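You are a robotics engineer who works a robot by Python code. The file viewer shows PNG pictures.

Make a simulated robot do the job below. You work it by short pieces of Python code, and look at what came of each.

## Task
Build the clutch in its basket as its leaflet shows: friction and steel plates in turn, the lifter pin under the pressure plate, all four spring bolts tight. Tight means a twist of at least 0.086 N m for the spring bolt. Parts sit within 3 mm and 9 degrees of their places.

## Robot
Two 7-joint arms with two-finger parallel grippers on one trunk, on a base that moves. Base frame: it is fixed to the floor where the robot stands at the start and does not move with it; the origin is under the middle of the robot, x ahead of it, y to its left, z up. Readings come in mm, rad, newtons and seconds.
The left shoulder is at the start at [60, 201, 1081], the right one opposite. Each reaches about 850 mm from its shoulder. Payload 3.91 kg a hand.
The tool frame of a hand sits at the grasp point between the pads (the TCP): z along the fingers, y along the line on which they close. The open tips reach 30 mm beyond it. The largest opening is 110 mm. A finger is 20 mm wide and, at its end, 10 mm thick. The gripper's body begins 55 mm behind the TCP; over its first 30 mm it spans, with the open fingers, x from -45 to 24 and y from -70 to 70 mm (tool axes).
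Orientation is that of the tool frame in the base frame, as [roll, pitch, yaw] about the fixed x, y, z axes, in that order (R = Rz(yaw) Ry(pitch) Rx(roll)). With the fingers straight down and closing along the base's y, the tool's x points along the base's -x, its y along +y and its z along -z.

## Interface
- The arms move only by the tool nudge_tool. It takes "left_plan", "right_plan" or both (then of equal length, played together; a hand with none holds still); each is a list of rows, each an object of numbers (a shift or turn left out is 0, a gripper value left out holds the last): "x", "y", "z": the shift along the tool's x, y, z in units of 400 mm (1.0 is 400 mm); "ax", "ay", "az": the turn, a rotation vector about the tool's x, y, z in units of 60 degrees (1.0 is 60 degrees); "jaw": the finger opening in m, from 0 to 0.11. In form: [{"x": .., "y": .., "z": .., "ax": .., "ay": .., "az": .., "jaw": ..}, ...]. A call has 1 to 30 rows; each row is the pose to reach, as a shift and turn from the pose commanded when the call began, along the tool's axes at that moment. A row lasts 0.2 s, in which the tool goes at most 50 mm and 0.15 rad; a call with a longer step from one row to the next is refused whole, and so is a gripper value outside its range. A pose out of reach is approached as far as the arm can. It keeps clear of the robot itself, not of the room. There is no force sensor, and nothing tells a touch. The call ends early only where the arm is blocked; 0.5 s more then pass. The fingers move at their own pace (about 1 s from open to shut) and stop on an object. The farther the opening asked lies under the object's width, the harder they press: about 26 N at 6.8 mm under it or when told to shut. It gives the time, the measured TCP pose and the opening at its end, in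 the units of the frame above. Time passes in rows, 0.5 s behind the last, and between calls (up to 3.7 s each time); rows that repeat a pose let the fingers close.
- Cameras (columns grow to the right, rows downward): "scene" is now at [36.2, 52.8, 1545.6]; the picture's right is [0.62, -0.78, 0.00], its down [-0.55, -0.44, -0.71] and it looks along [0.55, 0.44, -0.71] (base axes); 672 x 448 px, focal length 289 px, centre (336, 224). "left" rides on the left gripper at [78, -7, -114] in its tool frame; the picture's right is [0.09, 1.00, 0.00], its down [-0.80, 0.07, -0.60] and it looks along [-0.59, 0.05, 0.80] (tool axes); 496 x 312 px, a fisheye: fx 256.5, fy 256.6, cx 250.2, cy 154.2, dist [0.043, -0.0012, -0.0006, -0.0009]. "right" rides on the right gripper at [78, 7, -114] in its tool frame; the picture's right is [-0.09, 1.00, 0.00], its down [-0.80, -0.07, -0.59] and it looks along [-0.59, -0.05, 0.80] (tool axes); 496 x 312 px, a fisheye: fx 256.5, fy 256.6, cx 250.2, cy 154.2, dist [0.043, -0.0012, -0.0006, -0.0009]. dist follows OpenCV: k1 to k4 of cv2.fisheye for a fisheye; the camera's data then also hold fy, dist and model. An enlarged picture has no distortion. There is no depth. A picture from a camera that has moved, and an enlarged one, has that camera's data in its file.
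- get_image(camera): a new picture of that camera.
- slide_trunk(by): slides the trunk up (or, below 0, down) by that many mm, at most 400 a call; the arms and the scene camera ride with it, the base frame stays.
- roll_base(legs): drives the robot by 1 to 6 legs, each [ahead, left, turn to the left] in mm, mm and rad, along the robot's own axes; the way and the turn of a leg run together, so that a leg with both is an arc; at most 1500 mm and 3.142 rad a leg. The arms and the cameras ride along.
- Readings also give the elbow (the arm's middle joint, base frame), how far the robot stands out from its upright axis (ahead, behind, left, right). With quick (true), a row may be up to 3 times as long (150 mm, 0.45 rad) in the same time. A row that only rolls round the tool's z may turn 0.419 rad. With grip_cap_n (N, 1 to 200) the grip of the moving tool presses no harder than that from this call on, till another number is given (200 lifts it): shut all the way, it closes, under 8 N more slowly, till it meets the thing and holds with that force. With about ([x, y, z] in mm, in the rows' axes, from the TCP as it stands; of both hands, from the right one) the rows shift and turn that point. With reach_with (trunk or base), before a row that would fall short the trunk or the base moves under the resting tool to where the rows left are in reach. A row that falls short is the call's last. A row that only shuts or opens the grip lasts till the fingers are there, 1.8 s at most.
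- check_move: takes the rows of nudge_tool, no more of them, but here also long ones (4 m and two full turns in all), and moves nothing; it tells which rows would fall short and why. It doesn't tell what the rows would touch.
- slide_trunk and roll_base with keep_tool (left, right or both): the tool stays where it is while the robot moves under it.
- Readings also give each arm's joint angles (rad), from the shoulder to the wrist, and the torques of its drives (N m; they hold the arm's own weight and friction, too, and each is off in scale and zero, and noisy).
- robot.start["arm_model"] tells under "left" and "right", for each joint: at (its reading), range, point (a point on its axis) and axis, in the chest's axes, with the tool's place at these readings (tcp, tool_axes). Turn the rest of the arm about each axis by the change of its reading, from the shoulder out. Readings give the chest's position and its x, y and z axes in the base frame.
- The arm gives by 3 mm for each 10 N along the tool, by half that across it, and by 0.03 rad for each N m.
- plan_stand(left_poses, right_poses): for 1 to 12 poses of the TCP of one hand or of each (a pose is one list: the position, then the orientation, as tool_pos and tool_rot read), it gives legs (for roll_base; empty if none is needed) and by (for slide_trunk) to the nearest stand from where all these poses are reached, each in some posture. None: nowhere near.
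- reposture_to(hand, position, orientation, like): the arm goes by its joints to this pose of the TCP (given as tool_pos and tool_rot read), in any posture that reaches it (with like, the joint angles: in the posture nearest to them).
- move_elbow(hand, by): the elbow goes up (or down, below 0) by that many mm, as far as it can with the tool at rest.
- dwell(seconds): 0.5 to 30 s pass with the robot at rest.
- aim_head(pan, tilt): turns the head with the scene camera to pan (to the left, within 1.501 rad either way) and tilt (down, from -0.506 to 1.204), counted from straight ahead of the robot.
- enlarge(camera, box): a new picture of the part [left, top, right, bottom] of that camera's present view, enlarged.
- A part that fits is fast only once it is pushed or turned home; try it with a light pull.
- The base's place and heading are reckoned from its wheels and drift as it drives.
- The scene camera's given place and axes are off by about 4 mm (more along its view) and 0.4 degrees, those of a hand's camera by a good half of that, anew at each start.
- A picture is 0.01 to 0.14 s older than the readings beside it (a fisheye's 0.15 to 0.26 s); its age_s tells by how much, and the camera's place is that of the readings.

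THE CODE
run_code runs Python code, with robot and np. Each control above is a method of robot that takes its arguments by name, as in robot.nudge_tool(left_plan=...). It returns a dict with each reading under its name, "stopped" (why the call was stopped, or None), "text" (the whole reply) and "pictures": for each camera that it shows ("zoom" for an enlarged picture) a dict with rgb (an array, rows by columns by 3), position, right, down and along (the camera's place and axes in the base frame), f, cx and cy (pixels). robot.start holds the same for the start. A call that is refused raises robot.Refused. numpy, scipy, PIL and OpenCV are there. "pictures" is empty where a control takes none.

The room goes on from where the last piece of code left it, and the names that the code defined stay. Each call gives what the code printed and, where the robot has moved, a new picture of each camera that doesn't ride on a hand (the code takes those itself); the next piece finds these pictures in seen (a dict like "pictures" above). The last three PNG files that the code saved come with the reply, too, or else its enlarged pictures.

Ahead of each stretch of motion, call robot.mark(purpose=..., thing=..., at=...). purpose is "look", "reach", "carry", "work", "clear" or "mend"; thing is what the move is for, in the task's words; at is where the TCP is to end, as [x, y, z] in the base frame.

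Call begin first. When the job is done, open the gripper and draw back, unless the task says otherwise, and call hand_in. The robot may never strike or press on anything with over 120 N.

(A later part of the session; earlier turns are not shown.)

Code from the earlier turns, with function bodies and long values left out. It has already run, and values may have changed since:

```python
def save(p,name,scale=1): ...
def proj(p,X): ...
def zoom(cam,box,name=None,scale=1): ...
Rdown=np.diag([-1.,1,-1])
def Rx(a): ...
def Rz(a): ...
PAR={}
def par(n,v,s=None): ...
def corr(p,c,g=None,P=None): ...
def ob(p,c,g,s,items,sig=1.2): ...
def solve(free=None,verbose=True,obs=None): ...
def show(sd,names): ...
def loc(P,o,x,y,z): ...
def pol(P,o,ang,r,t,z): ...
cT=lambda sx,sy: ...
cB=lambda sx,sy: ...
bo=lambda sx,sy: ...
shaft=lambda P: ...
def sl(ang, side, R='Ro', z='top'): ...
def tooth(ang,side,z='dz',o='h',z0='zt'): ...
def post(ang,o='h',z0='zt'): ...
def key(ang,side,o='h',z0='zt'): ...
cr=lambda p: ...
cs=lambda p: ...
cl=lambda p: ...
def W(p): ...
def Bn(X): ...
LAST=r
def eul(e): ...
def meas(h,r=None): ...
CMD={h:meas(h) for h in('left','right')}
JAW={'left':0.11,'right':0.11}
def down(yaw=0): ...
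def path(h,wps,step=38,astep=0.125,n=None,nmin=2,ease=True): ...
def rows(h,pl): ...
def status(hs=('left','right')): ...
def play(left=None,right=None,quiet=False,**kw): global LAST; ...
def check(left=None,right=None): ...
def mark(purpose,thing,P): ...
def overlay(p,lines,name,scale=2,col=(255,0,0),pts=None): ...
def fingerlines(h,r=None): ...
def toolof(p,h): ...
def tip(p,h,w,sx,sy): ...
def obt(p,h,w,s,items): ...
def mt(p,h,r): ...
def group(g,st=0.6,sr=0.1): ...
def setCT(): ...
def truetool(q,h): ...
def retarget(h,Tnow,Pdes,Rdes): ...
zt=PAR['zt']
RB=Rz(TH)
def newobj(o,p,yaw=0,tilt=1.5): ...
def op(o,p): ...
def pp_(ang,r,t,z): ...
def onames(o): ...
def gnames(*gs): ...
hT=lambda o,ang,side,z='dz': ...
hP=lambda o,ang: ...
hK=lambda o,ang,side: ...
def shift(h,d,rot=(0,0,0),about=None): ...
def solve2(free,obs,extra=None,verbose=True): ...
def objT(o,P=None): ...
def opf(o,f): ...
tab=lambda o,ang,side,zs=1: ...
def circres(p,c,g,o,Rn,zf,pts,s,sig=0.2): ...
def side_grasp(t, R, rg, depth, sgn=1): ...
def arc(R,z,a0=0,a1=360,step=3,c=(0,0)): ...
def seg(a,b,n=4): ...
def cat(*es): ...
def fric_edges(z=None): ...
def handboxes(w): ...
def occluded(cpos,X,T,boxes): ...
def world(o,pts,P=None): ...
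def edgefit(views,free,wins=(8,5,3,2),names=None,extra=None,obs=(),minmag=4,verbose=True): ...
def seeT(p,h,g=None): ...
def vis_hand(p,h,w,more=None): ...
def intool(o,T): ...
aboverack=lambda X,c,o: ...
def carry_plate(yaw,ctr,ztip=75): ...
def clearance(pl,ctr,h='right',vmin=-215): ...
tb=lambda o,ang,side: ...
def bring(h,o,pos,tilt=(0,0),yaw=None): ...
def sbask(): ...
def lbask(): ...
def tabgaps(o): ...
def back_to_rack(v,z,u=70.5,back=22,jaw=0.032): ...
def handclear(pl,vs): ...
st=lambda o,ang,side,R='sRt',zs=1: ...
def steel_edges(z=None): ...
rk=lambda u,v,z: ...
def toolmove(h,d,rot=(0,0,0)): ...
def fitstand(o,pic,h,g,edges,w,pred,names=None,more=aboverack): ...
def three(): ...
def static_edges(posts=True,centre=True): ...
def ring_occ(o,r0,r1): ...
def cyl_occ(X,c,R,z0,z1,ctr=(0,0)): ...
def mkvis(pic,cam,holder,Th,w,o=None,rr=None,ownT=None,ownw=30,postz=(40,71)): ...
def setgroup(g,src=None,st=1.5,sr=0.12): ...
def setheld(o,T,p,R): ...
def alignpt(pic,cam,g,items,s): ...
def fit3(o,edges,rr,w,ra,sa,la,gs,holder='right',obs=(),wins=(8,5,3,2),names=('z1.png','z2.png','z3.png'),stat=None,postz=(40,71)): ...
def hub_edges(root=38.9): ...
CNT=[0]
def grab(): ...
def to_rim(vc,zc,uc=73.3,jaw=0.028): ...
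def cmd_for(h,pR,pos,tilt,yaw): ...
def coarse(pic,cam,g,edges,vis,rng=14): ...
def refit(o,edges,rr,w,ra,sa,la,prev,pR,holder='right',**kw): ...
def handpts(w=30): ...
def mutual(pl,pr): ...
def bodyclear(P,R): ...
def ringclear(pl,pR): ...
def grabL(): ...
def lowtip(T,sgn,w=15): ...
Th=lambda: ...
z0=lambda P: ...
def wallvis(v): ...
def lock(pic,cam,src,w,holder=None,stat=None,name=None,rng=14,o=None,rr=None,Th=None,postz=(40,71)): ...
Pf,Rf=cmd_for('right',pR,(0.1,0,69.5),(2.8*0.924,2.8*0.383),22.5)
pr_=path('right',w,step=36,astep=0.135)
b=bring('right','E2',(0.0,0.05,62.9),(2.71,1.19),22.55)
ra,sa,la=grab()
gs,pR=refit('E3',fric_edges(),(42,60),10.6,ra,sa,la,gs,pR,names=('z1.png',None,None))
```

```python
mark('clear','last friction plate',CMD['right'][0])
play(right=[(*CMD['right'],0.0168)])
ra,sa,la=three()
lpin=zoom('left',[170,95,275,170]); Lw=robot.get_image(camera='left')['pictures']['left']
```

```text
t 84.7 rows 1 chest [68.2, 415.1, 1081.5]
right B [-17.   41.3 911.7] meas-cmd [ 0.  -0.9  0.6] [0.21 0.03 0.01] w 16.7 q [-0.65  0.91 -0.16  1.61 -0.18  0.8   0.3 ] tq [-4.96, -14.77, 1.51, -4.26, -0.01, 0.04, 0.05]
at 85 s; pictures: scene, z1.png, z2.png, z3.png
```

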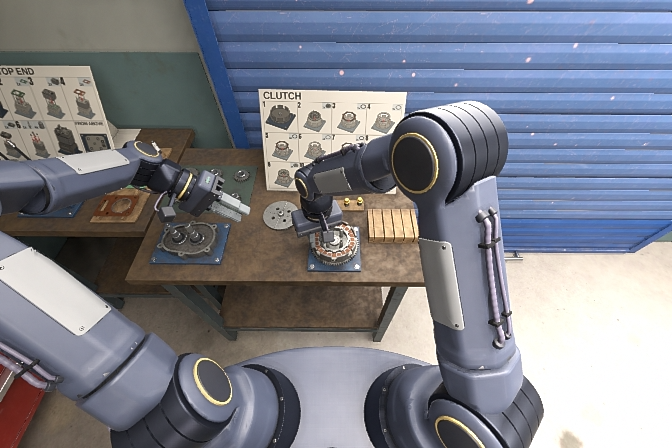

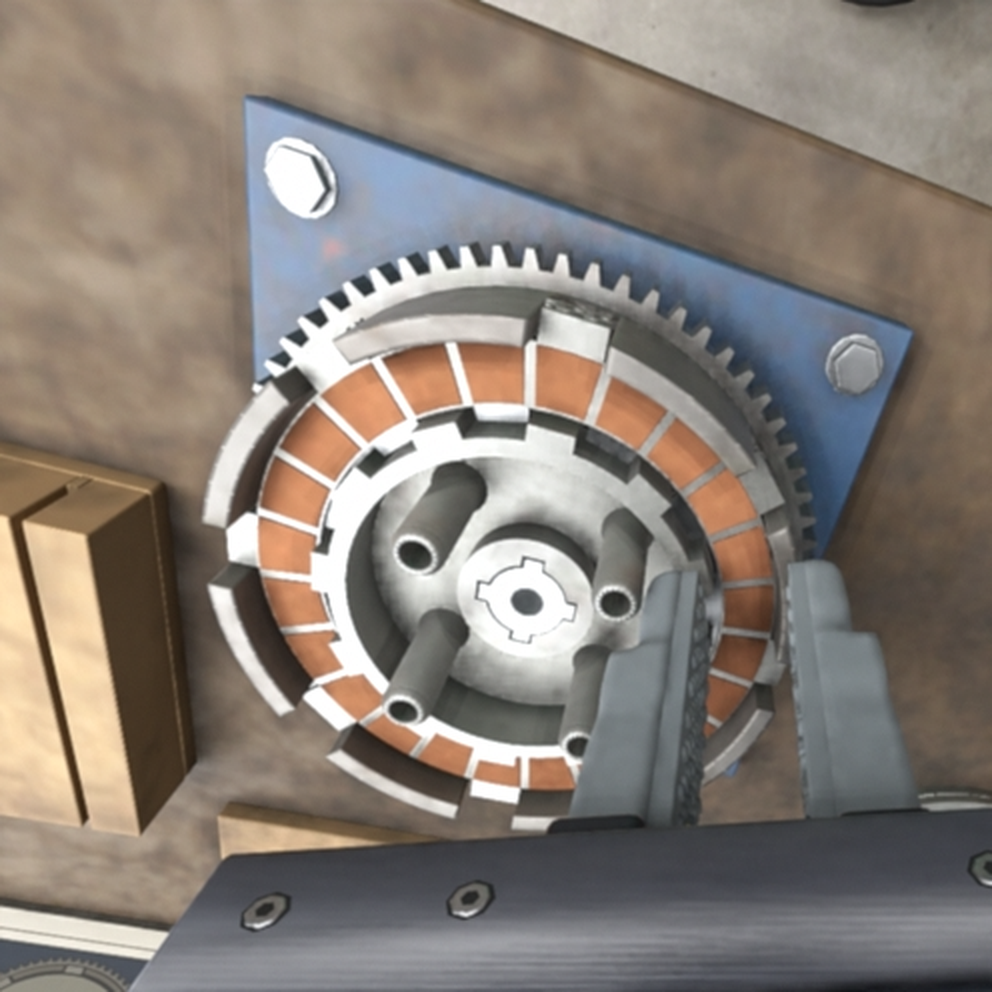

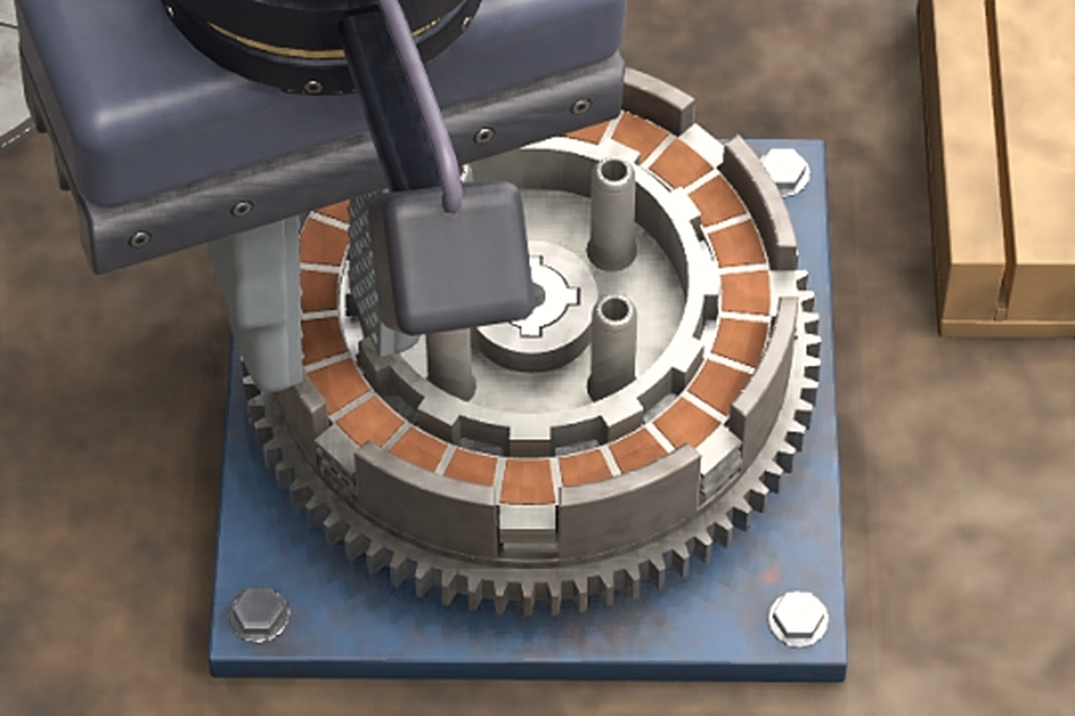

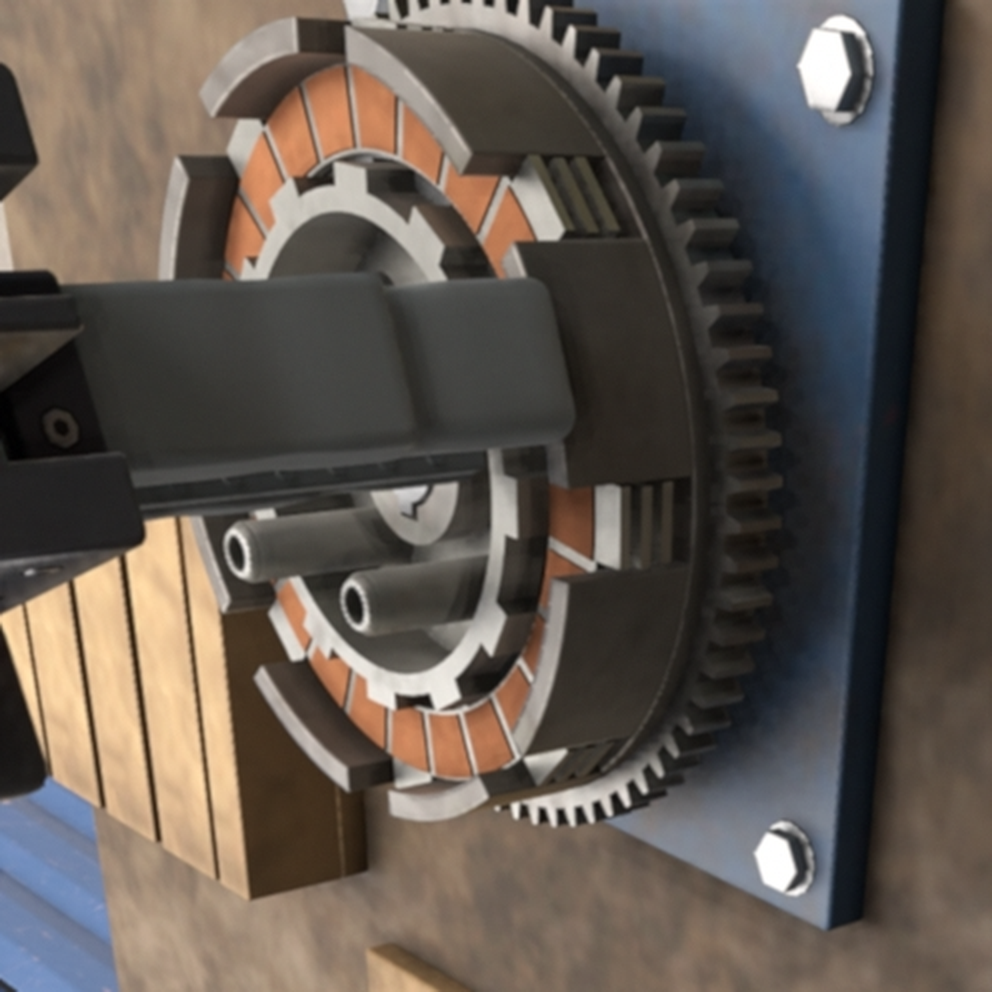

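```python
import inspect
Lw2=robot.get_image(camera='left')['pictures']['left']; save(Lw2,'z1.png',2)
Sw=robot.get_image(camera='scene')['pictures']['scene']
print(proj(Sw,[W((152,79,zt+29)),W((115,165,zt+8)),W((158,-76,zt+30)),W((0,0,zt+60))]))
print(proj(Lw2,[W((152,79,zt+29)),W((115,165,zt+8)),W((158,-76,zt+30)),W((0,0,zt+60))]))
save(Sw,'z2.png',2)
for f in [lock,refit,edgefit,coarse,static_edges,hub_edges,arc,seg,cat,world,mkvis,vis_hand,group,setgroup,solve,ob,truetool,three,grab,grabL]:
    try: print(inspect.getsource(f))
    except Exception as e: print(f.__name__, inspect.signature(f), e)
```

```text
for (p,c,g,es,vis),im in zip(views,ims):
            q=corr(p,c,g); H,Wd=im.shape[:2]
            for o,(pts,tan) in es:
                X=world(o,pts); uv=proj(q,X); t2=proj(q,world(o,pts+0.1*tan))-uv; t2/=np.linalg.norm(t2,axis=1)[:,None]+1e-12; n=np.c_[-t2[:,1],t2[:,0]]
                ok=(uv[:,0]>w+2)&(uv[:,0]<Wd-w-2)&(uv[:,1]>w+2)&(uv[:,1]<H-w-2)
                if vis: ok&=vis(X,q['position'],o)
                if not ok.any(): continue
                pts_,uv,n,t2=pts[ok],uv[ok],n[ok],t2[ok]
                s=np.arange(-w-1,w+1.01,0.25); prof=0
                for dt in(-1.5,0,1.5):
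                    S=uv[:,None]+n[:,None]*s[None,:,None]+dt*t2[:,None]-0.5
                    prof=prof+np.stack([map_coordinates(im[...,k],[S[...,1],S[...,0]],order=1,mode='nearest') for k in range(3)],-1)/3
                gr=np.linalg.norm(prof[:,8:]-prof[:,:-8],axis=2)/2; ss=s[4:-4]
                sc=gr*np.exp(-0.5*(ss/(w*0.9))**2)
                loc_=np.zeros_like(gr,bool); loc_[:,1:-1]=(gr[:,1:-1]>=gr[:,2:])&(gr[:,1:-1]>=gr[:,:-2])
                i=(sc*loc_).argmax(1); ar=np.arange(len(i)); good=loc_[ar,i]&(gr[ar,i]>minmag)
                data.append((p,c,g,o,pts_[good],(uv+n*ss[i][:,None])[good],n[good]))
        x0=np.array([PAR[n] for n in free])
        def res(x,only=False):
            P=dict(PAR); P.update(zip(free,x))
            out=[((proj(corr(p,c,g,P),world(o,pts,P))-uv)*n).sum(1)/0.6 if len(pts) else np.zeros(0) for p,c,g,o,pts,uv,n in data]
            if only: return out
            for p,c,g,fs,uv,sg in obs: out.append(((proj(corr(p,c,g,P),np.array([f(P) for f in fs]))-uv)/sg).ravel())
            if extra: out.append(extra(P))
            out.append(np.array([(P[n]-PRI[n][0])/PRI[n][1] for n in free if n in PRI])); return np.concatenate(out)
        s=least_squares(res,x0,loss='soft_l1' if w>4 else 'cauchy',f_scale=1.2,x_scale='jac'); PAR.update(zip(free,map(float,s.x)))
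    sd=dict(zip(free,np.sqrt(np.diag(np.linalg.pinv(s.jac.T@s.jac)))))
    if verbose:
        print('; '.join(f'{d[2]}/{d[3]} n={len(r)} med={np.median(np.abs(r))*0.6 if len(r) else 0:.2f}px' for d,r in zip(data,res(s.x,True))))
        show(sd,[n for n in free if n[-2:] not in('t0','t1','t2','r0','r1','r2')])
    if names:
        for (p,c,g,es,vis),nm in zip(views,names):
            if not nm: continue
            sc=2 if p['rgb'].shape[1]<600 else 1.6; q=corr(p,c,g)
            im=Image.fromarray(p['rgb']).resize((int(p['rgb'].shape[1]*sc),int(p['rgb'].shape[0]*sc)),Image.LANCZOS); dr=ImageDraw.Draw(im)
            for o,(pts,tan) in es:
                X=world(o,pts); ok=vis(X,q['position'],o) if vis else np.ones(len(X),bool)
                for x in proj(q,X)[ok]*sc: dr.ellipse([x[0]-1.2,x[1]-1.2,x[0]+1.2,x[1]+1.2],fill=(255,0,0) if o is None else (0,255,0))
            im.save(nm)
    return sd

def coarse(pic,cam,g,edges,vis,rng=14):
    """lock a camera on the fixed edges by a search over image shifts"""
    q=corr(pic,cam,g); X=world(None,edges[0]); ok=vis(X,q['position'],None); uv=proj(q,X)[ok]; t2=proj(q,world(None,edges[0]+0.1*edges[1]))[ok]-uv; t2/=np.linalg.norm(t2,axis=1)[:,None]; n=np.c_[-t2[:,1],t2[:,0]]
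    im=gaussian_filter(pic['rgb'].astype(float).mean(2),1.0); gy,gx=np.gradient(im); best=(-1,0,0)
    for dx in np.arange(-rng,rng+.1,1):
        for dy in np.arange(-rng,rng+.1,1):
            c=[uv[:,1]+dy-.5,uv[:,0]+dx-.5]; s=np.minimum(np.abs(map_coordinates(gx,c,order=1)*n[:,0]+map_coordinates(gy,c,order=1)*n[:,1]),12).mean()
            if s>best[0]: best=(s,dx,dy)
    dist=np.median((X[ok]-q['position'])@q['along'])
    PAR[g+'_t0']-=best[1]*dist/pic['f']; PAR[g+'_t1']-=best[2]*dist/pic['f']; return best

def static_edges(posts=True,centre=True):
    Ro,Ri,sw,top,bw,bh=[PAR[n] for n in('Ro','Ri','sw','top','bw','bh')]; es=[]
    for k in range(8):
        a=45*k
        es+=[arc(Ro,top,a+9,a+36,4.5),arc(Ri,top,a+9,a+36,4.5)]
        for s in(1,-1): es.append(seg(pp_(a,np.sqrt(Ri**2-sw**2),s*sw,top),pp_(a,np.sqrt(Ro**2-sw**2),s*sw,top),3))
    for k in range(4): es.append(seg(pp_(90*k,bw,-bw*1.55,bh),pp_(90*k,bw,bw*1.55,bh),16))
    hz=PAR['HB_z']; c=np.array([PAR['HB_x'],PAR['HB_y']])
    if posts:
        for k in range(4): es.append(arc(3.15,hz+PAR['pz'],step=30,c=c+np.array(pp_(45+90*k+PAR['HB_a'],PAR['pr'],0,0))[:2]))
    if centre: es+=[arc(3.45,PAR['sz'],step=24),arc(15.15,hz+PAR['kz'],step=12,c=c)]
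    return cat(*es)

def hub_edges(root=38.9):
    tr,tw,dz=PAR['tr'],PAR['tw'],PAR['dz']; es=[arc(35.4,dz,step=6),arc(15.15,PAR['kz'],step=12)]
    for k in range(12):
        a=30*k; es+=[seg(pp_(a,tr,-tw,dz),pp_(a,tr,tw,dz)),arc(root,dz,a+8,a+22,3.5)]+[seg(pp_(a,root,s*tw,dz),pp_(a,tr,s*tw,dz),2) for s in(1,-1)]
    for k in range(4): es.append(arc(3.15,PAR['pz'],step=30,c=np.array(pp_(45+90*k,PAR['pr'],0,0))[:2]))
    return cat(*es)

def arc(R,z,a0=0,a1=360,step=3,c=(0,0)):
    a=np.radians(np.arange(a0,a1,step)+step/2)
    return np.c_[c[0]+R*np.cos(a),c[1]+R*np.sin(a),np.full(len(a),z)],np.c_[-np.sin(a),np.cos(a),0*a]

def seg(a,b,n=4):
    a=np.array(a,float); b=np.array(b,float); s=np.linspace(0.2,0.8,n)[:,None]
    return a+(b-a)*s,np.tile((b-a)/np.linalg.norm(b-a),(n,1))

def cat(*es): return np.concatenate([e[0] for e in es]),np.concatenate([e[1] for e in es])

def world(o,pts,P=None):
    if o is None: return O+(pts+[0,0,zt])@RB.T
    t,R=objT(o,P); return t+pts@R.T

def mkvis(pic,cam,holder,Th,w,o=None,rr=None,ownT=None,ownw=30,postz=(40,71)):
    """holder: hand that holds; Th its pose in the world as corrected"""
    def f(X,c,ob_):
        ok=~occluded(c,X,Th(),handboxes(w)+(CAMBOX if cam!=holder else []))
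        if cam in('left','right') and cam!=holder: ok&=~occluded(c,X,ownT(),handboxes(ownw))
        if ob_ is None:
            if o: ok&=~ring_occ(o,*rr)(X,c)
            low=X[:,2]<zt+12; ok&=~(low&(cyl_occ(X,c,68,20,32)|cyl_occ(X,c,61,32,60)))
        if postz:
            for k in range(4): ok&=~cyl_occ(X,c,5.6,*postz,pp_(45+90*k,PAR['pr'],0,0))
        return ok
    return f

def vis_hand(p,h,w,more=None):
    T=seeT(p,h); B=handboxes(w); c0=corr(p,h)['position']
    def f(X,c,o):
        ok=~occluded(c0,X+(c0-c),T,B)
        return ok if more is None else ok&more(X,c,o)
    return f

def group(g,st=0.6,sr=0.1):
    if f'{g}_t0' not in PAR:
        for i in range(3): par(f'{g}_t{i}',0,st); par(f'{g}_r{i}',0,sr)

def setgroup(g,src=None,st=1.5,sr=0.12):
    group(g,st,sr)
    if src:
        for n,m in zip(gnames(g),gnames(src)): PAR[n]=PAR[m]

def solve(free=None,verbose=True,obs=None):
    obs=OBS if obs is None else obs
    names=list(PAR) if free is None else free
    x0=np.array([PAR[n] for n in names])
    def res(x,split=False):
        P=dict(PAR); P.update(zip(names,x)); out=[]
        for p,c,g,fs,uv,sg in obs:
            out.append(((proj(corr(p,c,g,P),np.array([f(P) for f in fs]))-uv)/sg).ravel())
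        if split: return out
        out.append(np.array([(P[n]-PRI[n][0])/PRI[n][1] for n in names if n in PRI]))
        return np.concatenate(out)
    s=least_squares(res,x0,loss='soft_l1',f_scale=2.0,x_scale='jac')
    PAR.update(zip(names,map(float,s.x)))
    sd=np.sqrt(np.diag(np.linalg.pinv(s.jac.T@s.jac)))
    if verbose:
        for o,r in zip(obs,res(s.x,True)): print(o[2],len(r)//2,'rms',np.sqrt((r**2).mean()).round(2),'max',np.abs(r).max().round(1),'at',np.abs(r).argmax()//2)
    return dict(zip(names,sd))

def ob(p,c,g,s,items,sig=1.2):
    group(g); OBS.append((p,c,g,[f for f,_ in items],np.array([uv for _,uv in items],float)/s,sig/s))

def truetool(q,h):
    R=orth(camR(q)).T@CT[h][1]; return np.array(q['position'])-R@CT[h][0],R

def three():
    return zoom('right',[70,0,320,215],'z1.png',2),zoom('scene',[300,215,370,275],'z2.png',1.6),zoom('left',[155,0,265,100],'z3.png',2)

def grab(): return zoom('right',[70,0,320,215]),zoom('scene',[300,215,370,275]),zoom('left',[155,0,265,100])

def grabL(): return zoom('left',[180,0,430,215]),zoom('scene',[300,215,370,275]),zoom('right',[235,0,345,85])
at 85 s; pictures: z1.png, z2.png
```

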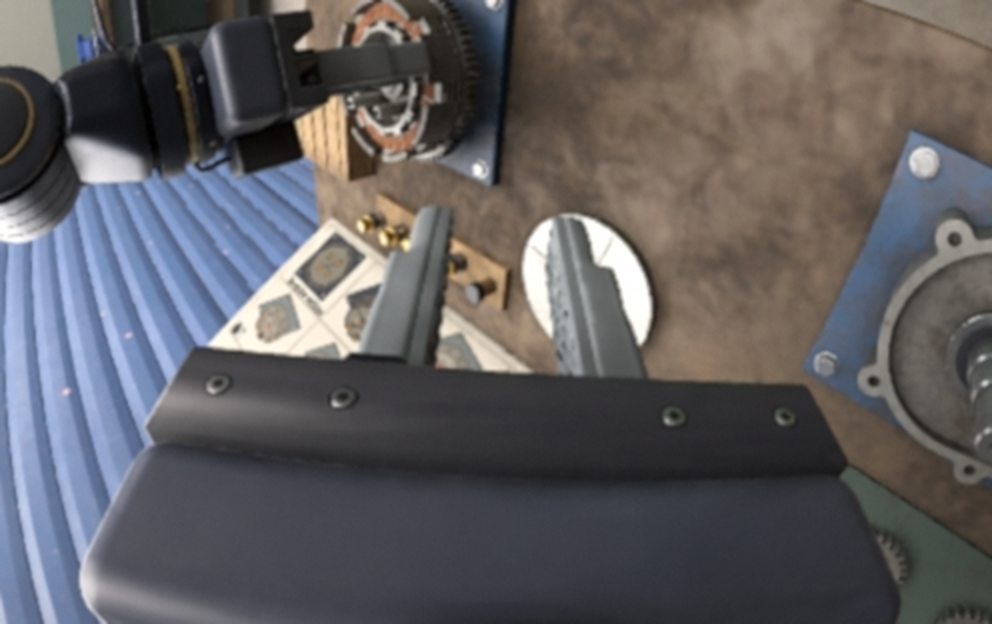

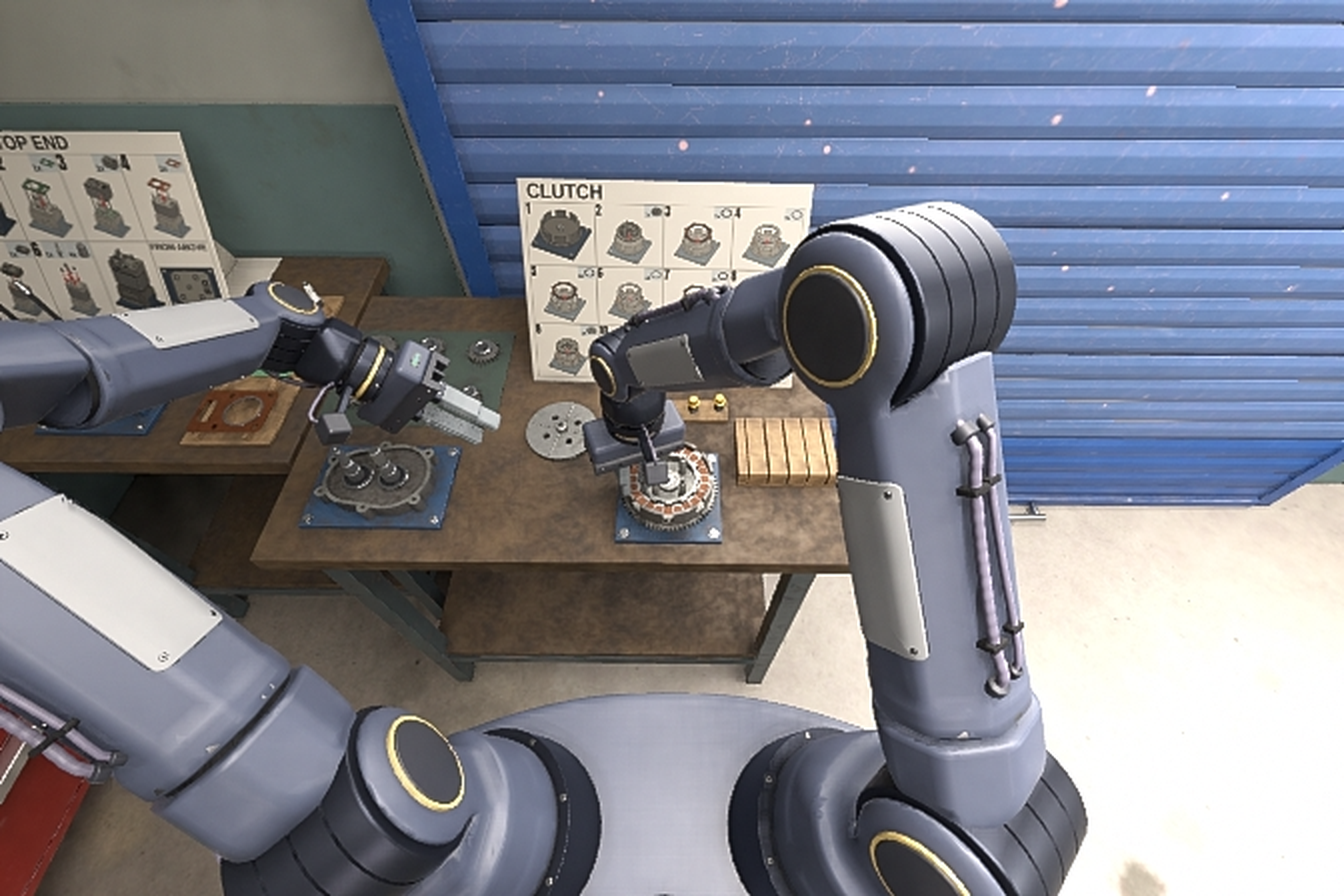

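```python
Pw=W((25,-262,1000)); Rw=RB@Rx(48)@Rdown
P0,R0=CMD['right']
pr=path('right',[(P0+[0,0,38],R0,0.0168),(W((-5,-20,985)),RB@Rx(10)@Rz(15)@Rdown,0.022),(Pw,Rw,0.03)])
print(len(pr)); check(right=pr)
print([np.round(Bn(p[0])).tolist() for p in pr])
mark('clear','friction plate',Pw)
play(right=pr)
s1=zoom('scene',[300,215,370,275],'z1.png',1.6)
s2=zoom('scene',[255,185,375,240],'z2.png',1.6)
r3=zoom('right',[235,0,345,85],'z3.png',2)
```

```text
12
right 12 every row is in reach
[[-17.0, 42.0, 925.0], [-17.0, 42.0, 949.0], [-13.0, 21.0, 971.0], [-5.0, -17.0, 985.0], [-0.0, -49.0, 989.0], [5.0, -82.0, 992.0], [9.0, -115.0, 995.0], [14.0, -149.0, 997.0], [18.0, -184.0, 999.0], [21.0, -221.0, 1000.0], [24.0, -249.0, 1000.0], [25.0, -262.0, 1000.0]]
t 88.6 rows 12 chest [68.4, 415.3, 1079.5]
right B [  20.2 -263.6  999.4] meas-cmd [-4.8 -1.6 -0.6] [ 0.22 -0.   -0.  ] w 29.7 q [ 0.4   0.57 -0.02  1.52  0.48  1.28 -0.61] tq [-4.41, -14.98, 2.85, -4.14, 0.72, 0.53, 0.03]
at 89 s; pictures: scene, z1.png, z2.png, z3.png
```

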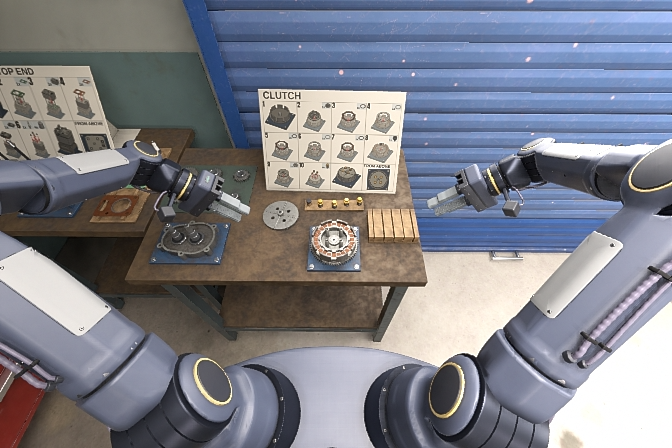

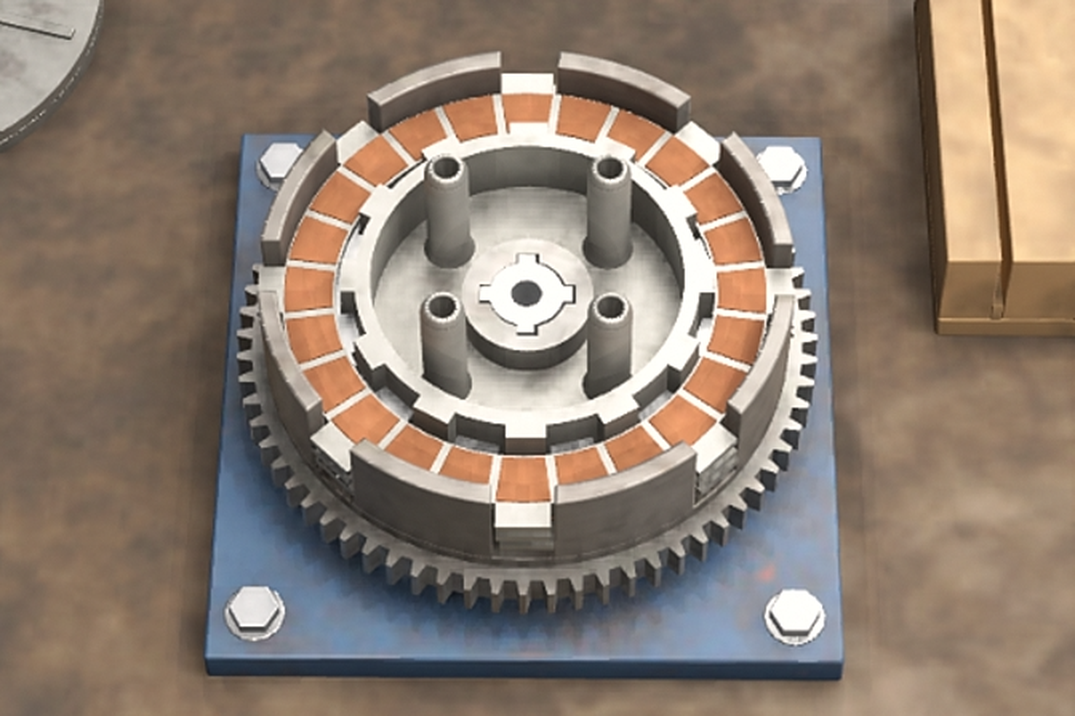

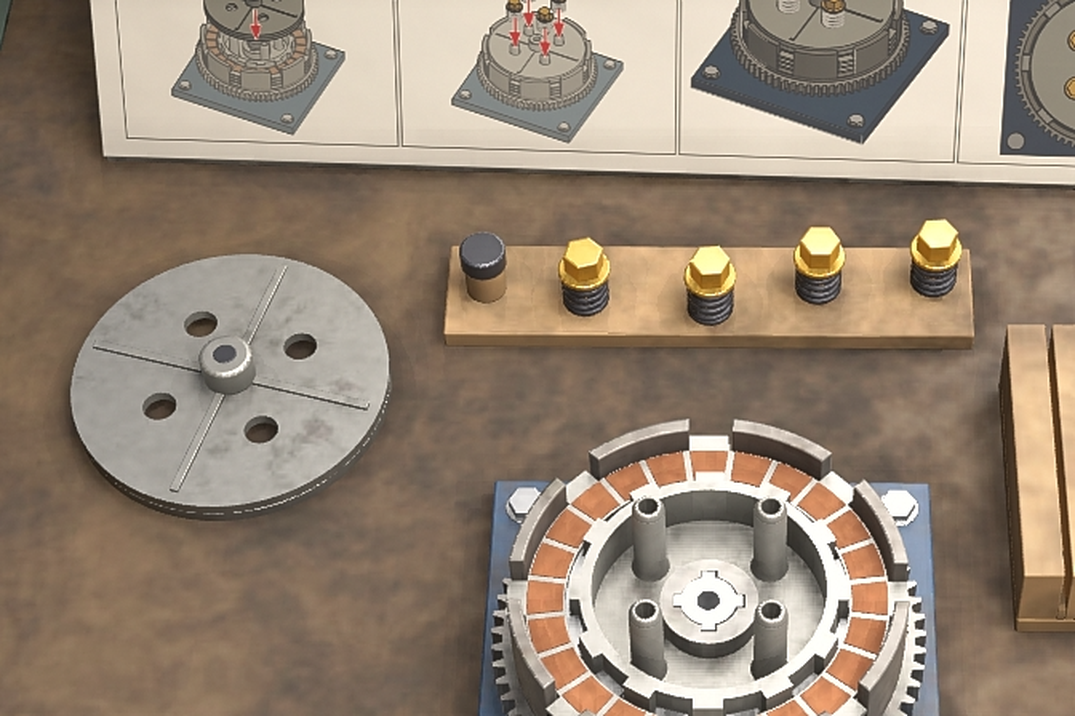

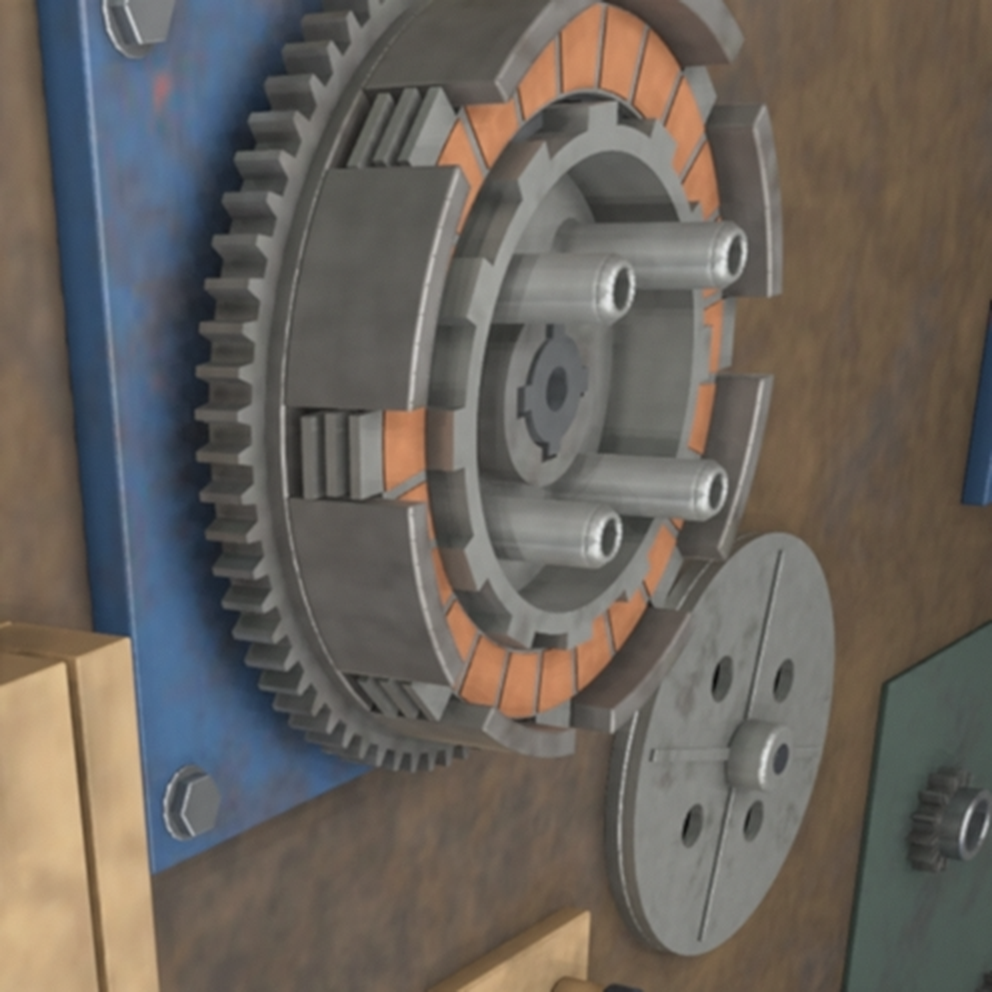

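```python
print(gs)
l1=zoom('left',[155,0,265,100]); 
lp=zoom('left',[170,90,270,170],'z1.png',2)
rp2=zoom('right',[255,55,355,145],'z2.png',2)
lf=zoom('scene',[355,130,405,165]); lf2=zoom('scene',[262,158,400,195],'z3.png',1.8)
```

```text
(views, free, wins=(8, 5, 3, 2), names=None, extra=None, obs=(), minmag=4, verbose=True)
('R20x', 'S20x', 'L20x')
at 89 s; pictures: z1.png, z2.png, z3.png
```

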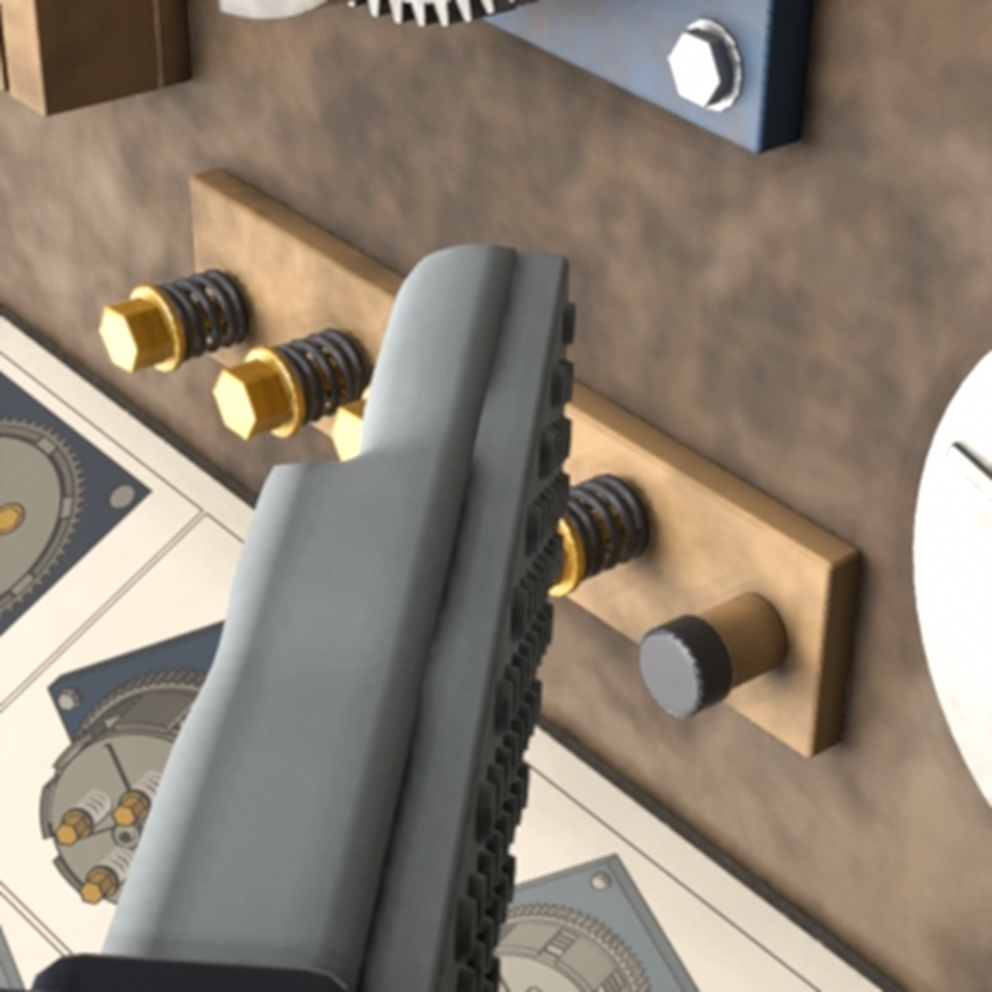

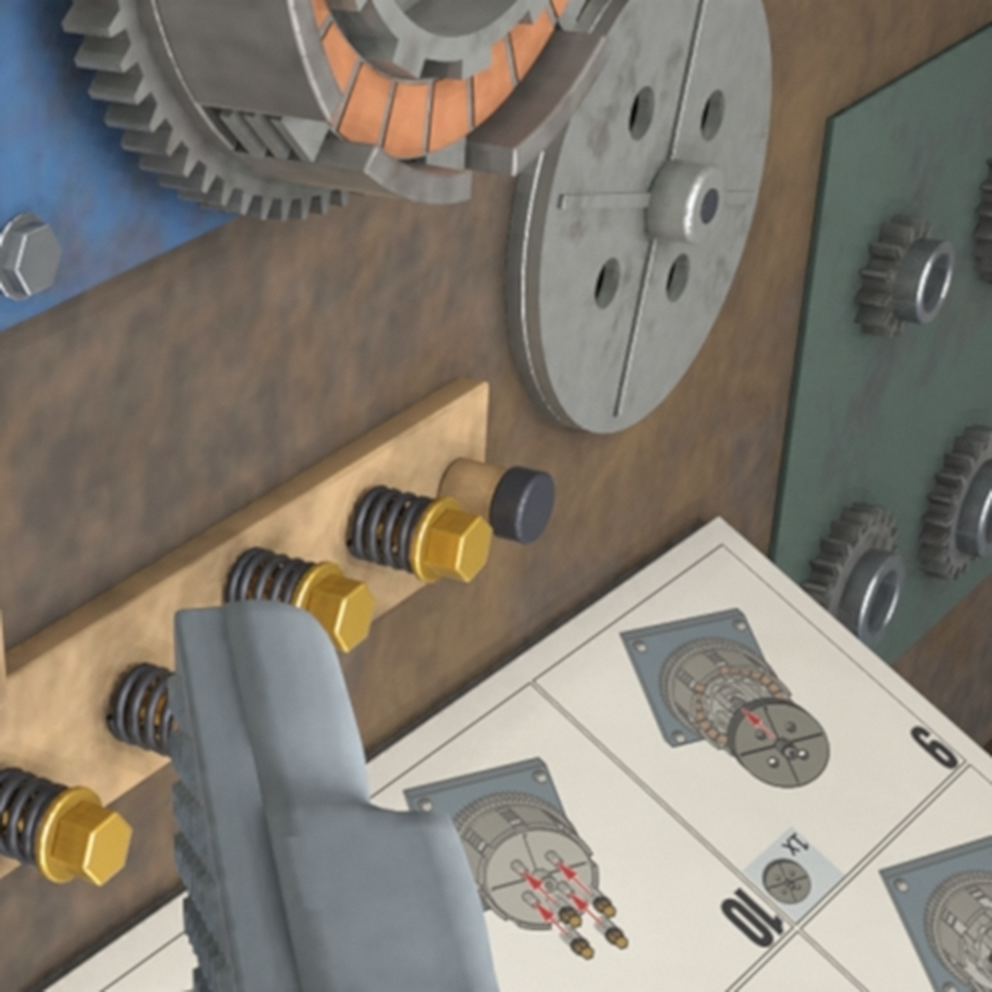

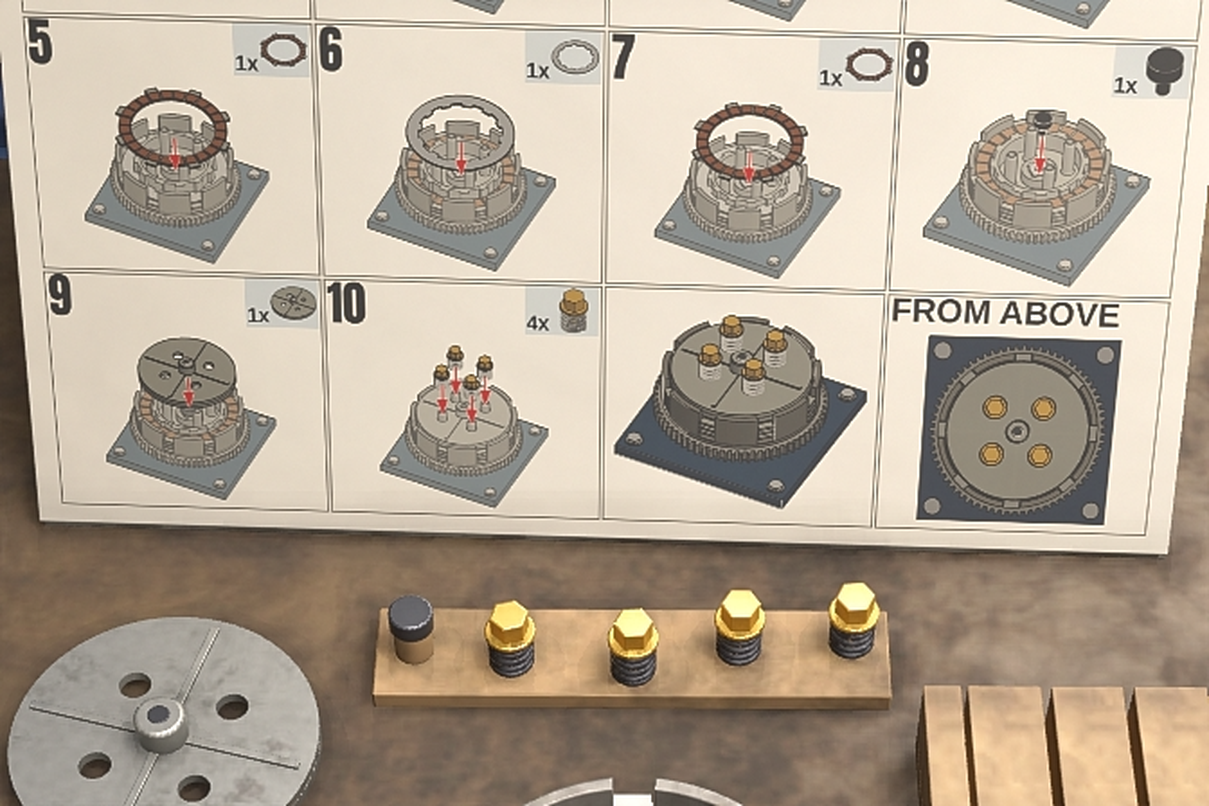

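```python
novis=lambda X,c,o: np.ones(len(X),bool)
def lockf(pic,cam,src,name=None,stat=None,rng=14,postz=(40,71),more=None):
    CNT[0]+=1; g=f'K{CNT[0]}x'; setgroup(g,src); stat=static_edges() if stat is None else stat
    def v(X,c,o):
        ok=np.ones(len(X),bool)
        if cam!='scene': ok&=~occluded(c,X,seeT(pic,cam,g),handboxes(LAST[cam+'_grip_width']))
        low=X[:,2]<zt+12; ok&=~(low&(cyl_occ(X,c,68,20,32)|cyl_occ(X,c,61,32,60)))
        if postz:
            for k in range(4): ok&=~cyl_occ(X,c,5.6,*postz,pp_(45+90*k,PAR['pr'],0,0))
        if more: ok&=more(X,c,o)
        return ok
    coarse(pic,cam,g,stat,v,rng); edgefit([(pic,cam,g,[(None,stat)],v)],gnames(g),wins=(6,4,3,2),names=[name]); return g
gS=lockf(s1,'scene',gs[1],'z1.png'); gL=lockf(l1,'left',gs[2],'z2.png',rng=20); gR=lockf(r3,'right','L15x','z3.png',rng=24)
for g in(gS,gL,gR): print(g,[round(PAR[n],2) for n in gnames(g)])
```

```text
K21x/None n=284 med=0.28px

K22x/None n=245 med=0.57px

K23x/None n=212 med=0.57px

K21x [-0.2, 0.43, -0.5, -0.02, -0.02, -0.01]
K22x [-0.19, -1.34, -1.07, -0.03, 0.15, -0.09]
K23x [-0.59, -1.31, 3.56, -0.16, -0.45, -0.06]
at 89 s; pictures: z1.png, z2.png, z3.png
```

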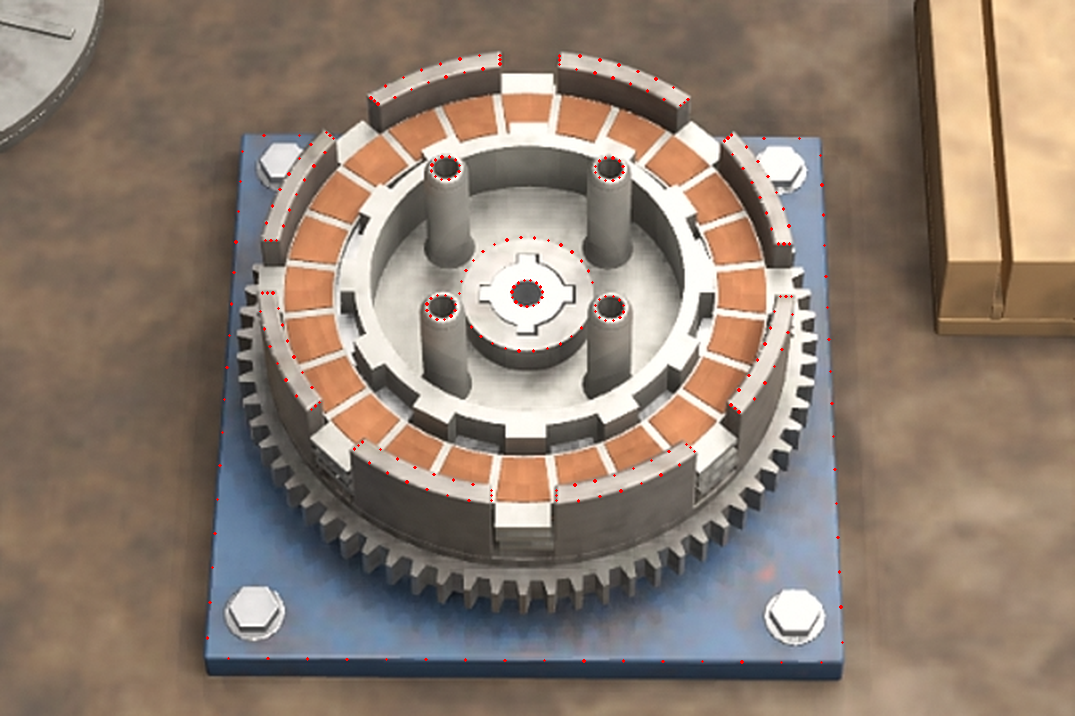

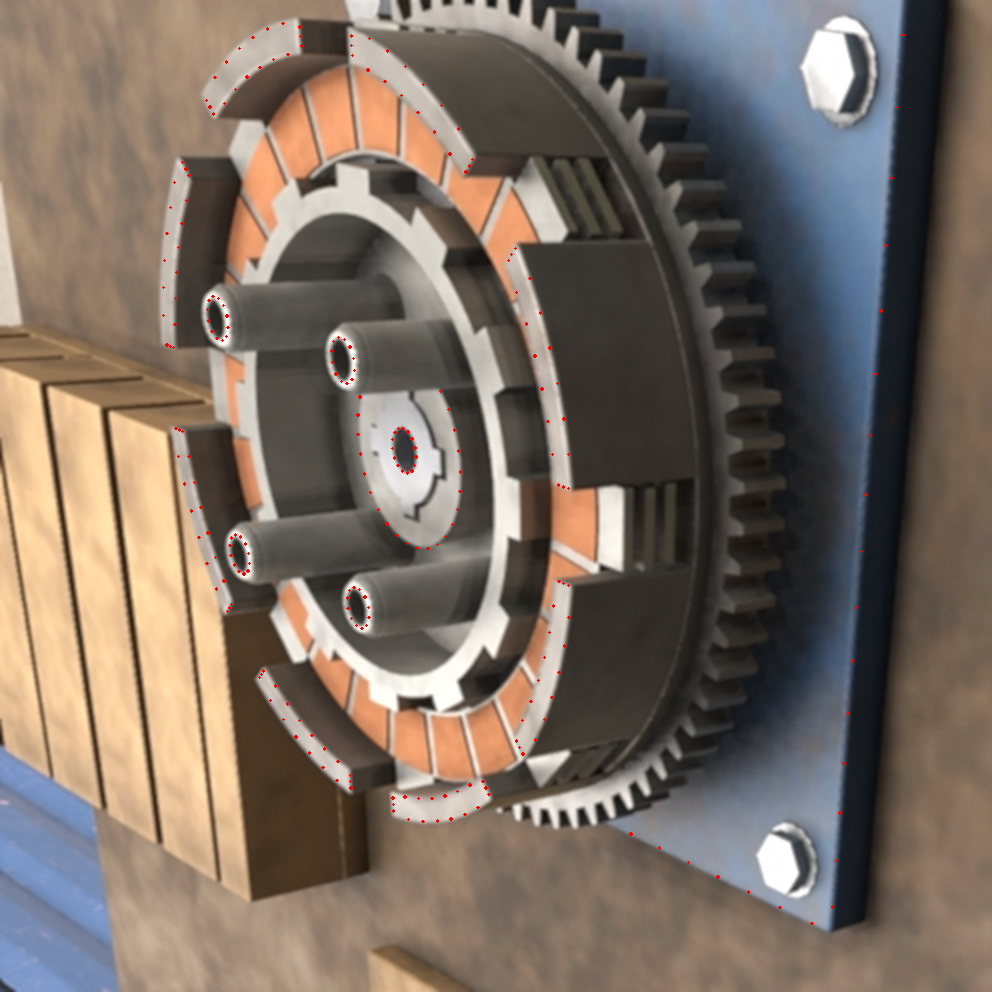

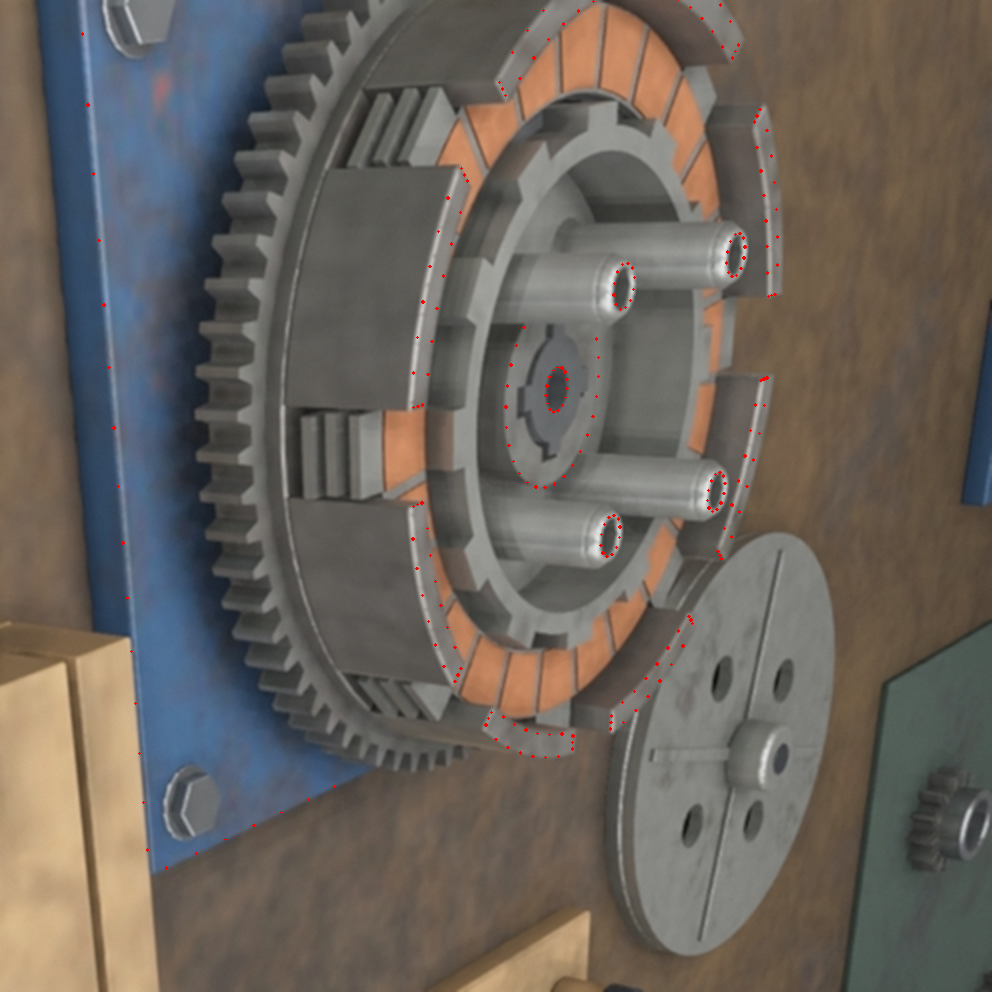

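```python
sp=zoom('scene',[300,192,336,216],'z1.png',1.6)
lp2=zoom('left',[222,128,262,168],'z2.png',2)
rp3=zoom('right',[282,85,322,125],'z3.png',2)
```

```text
at 89 s; pictures: z1.png, z2.png, z3.png
```

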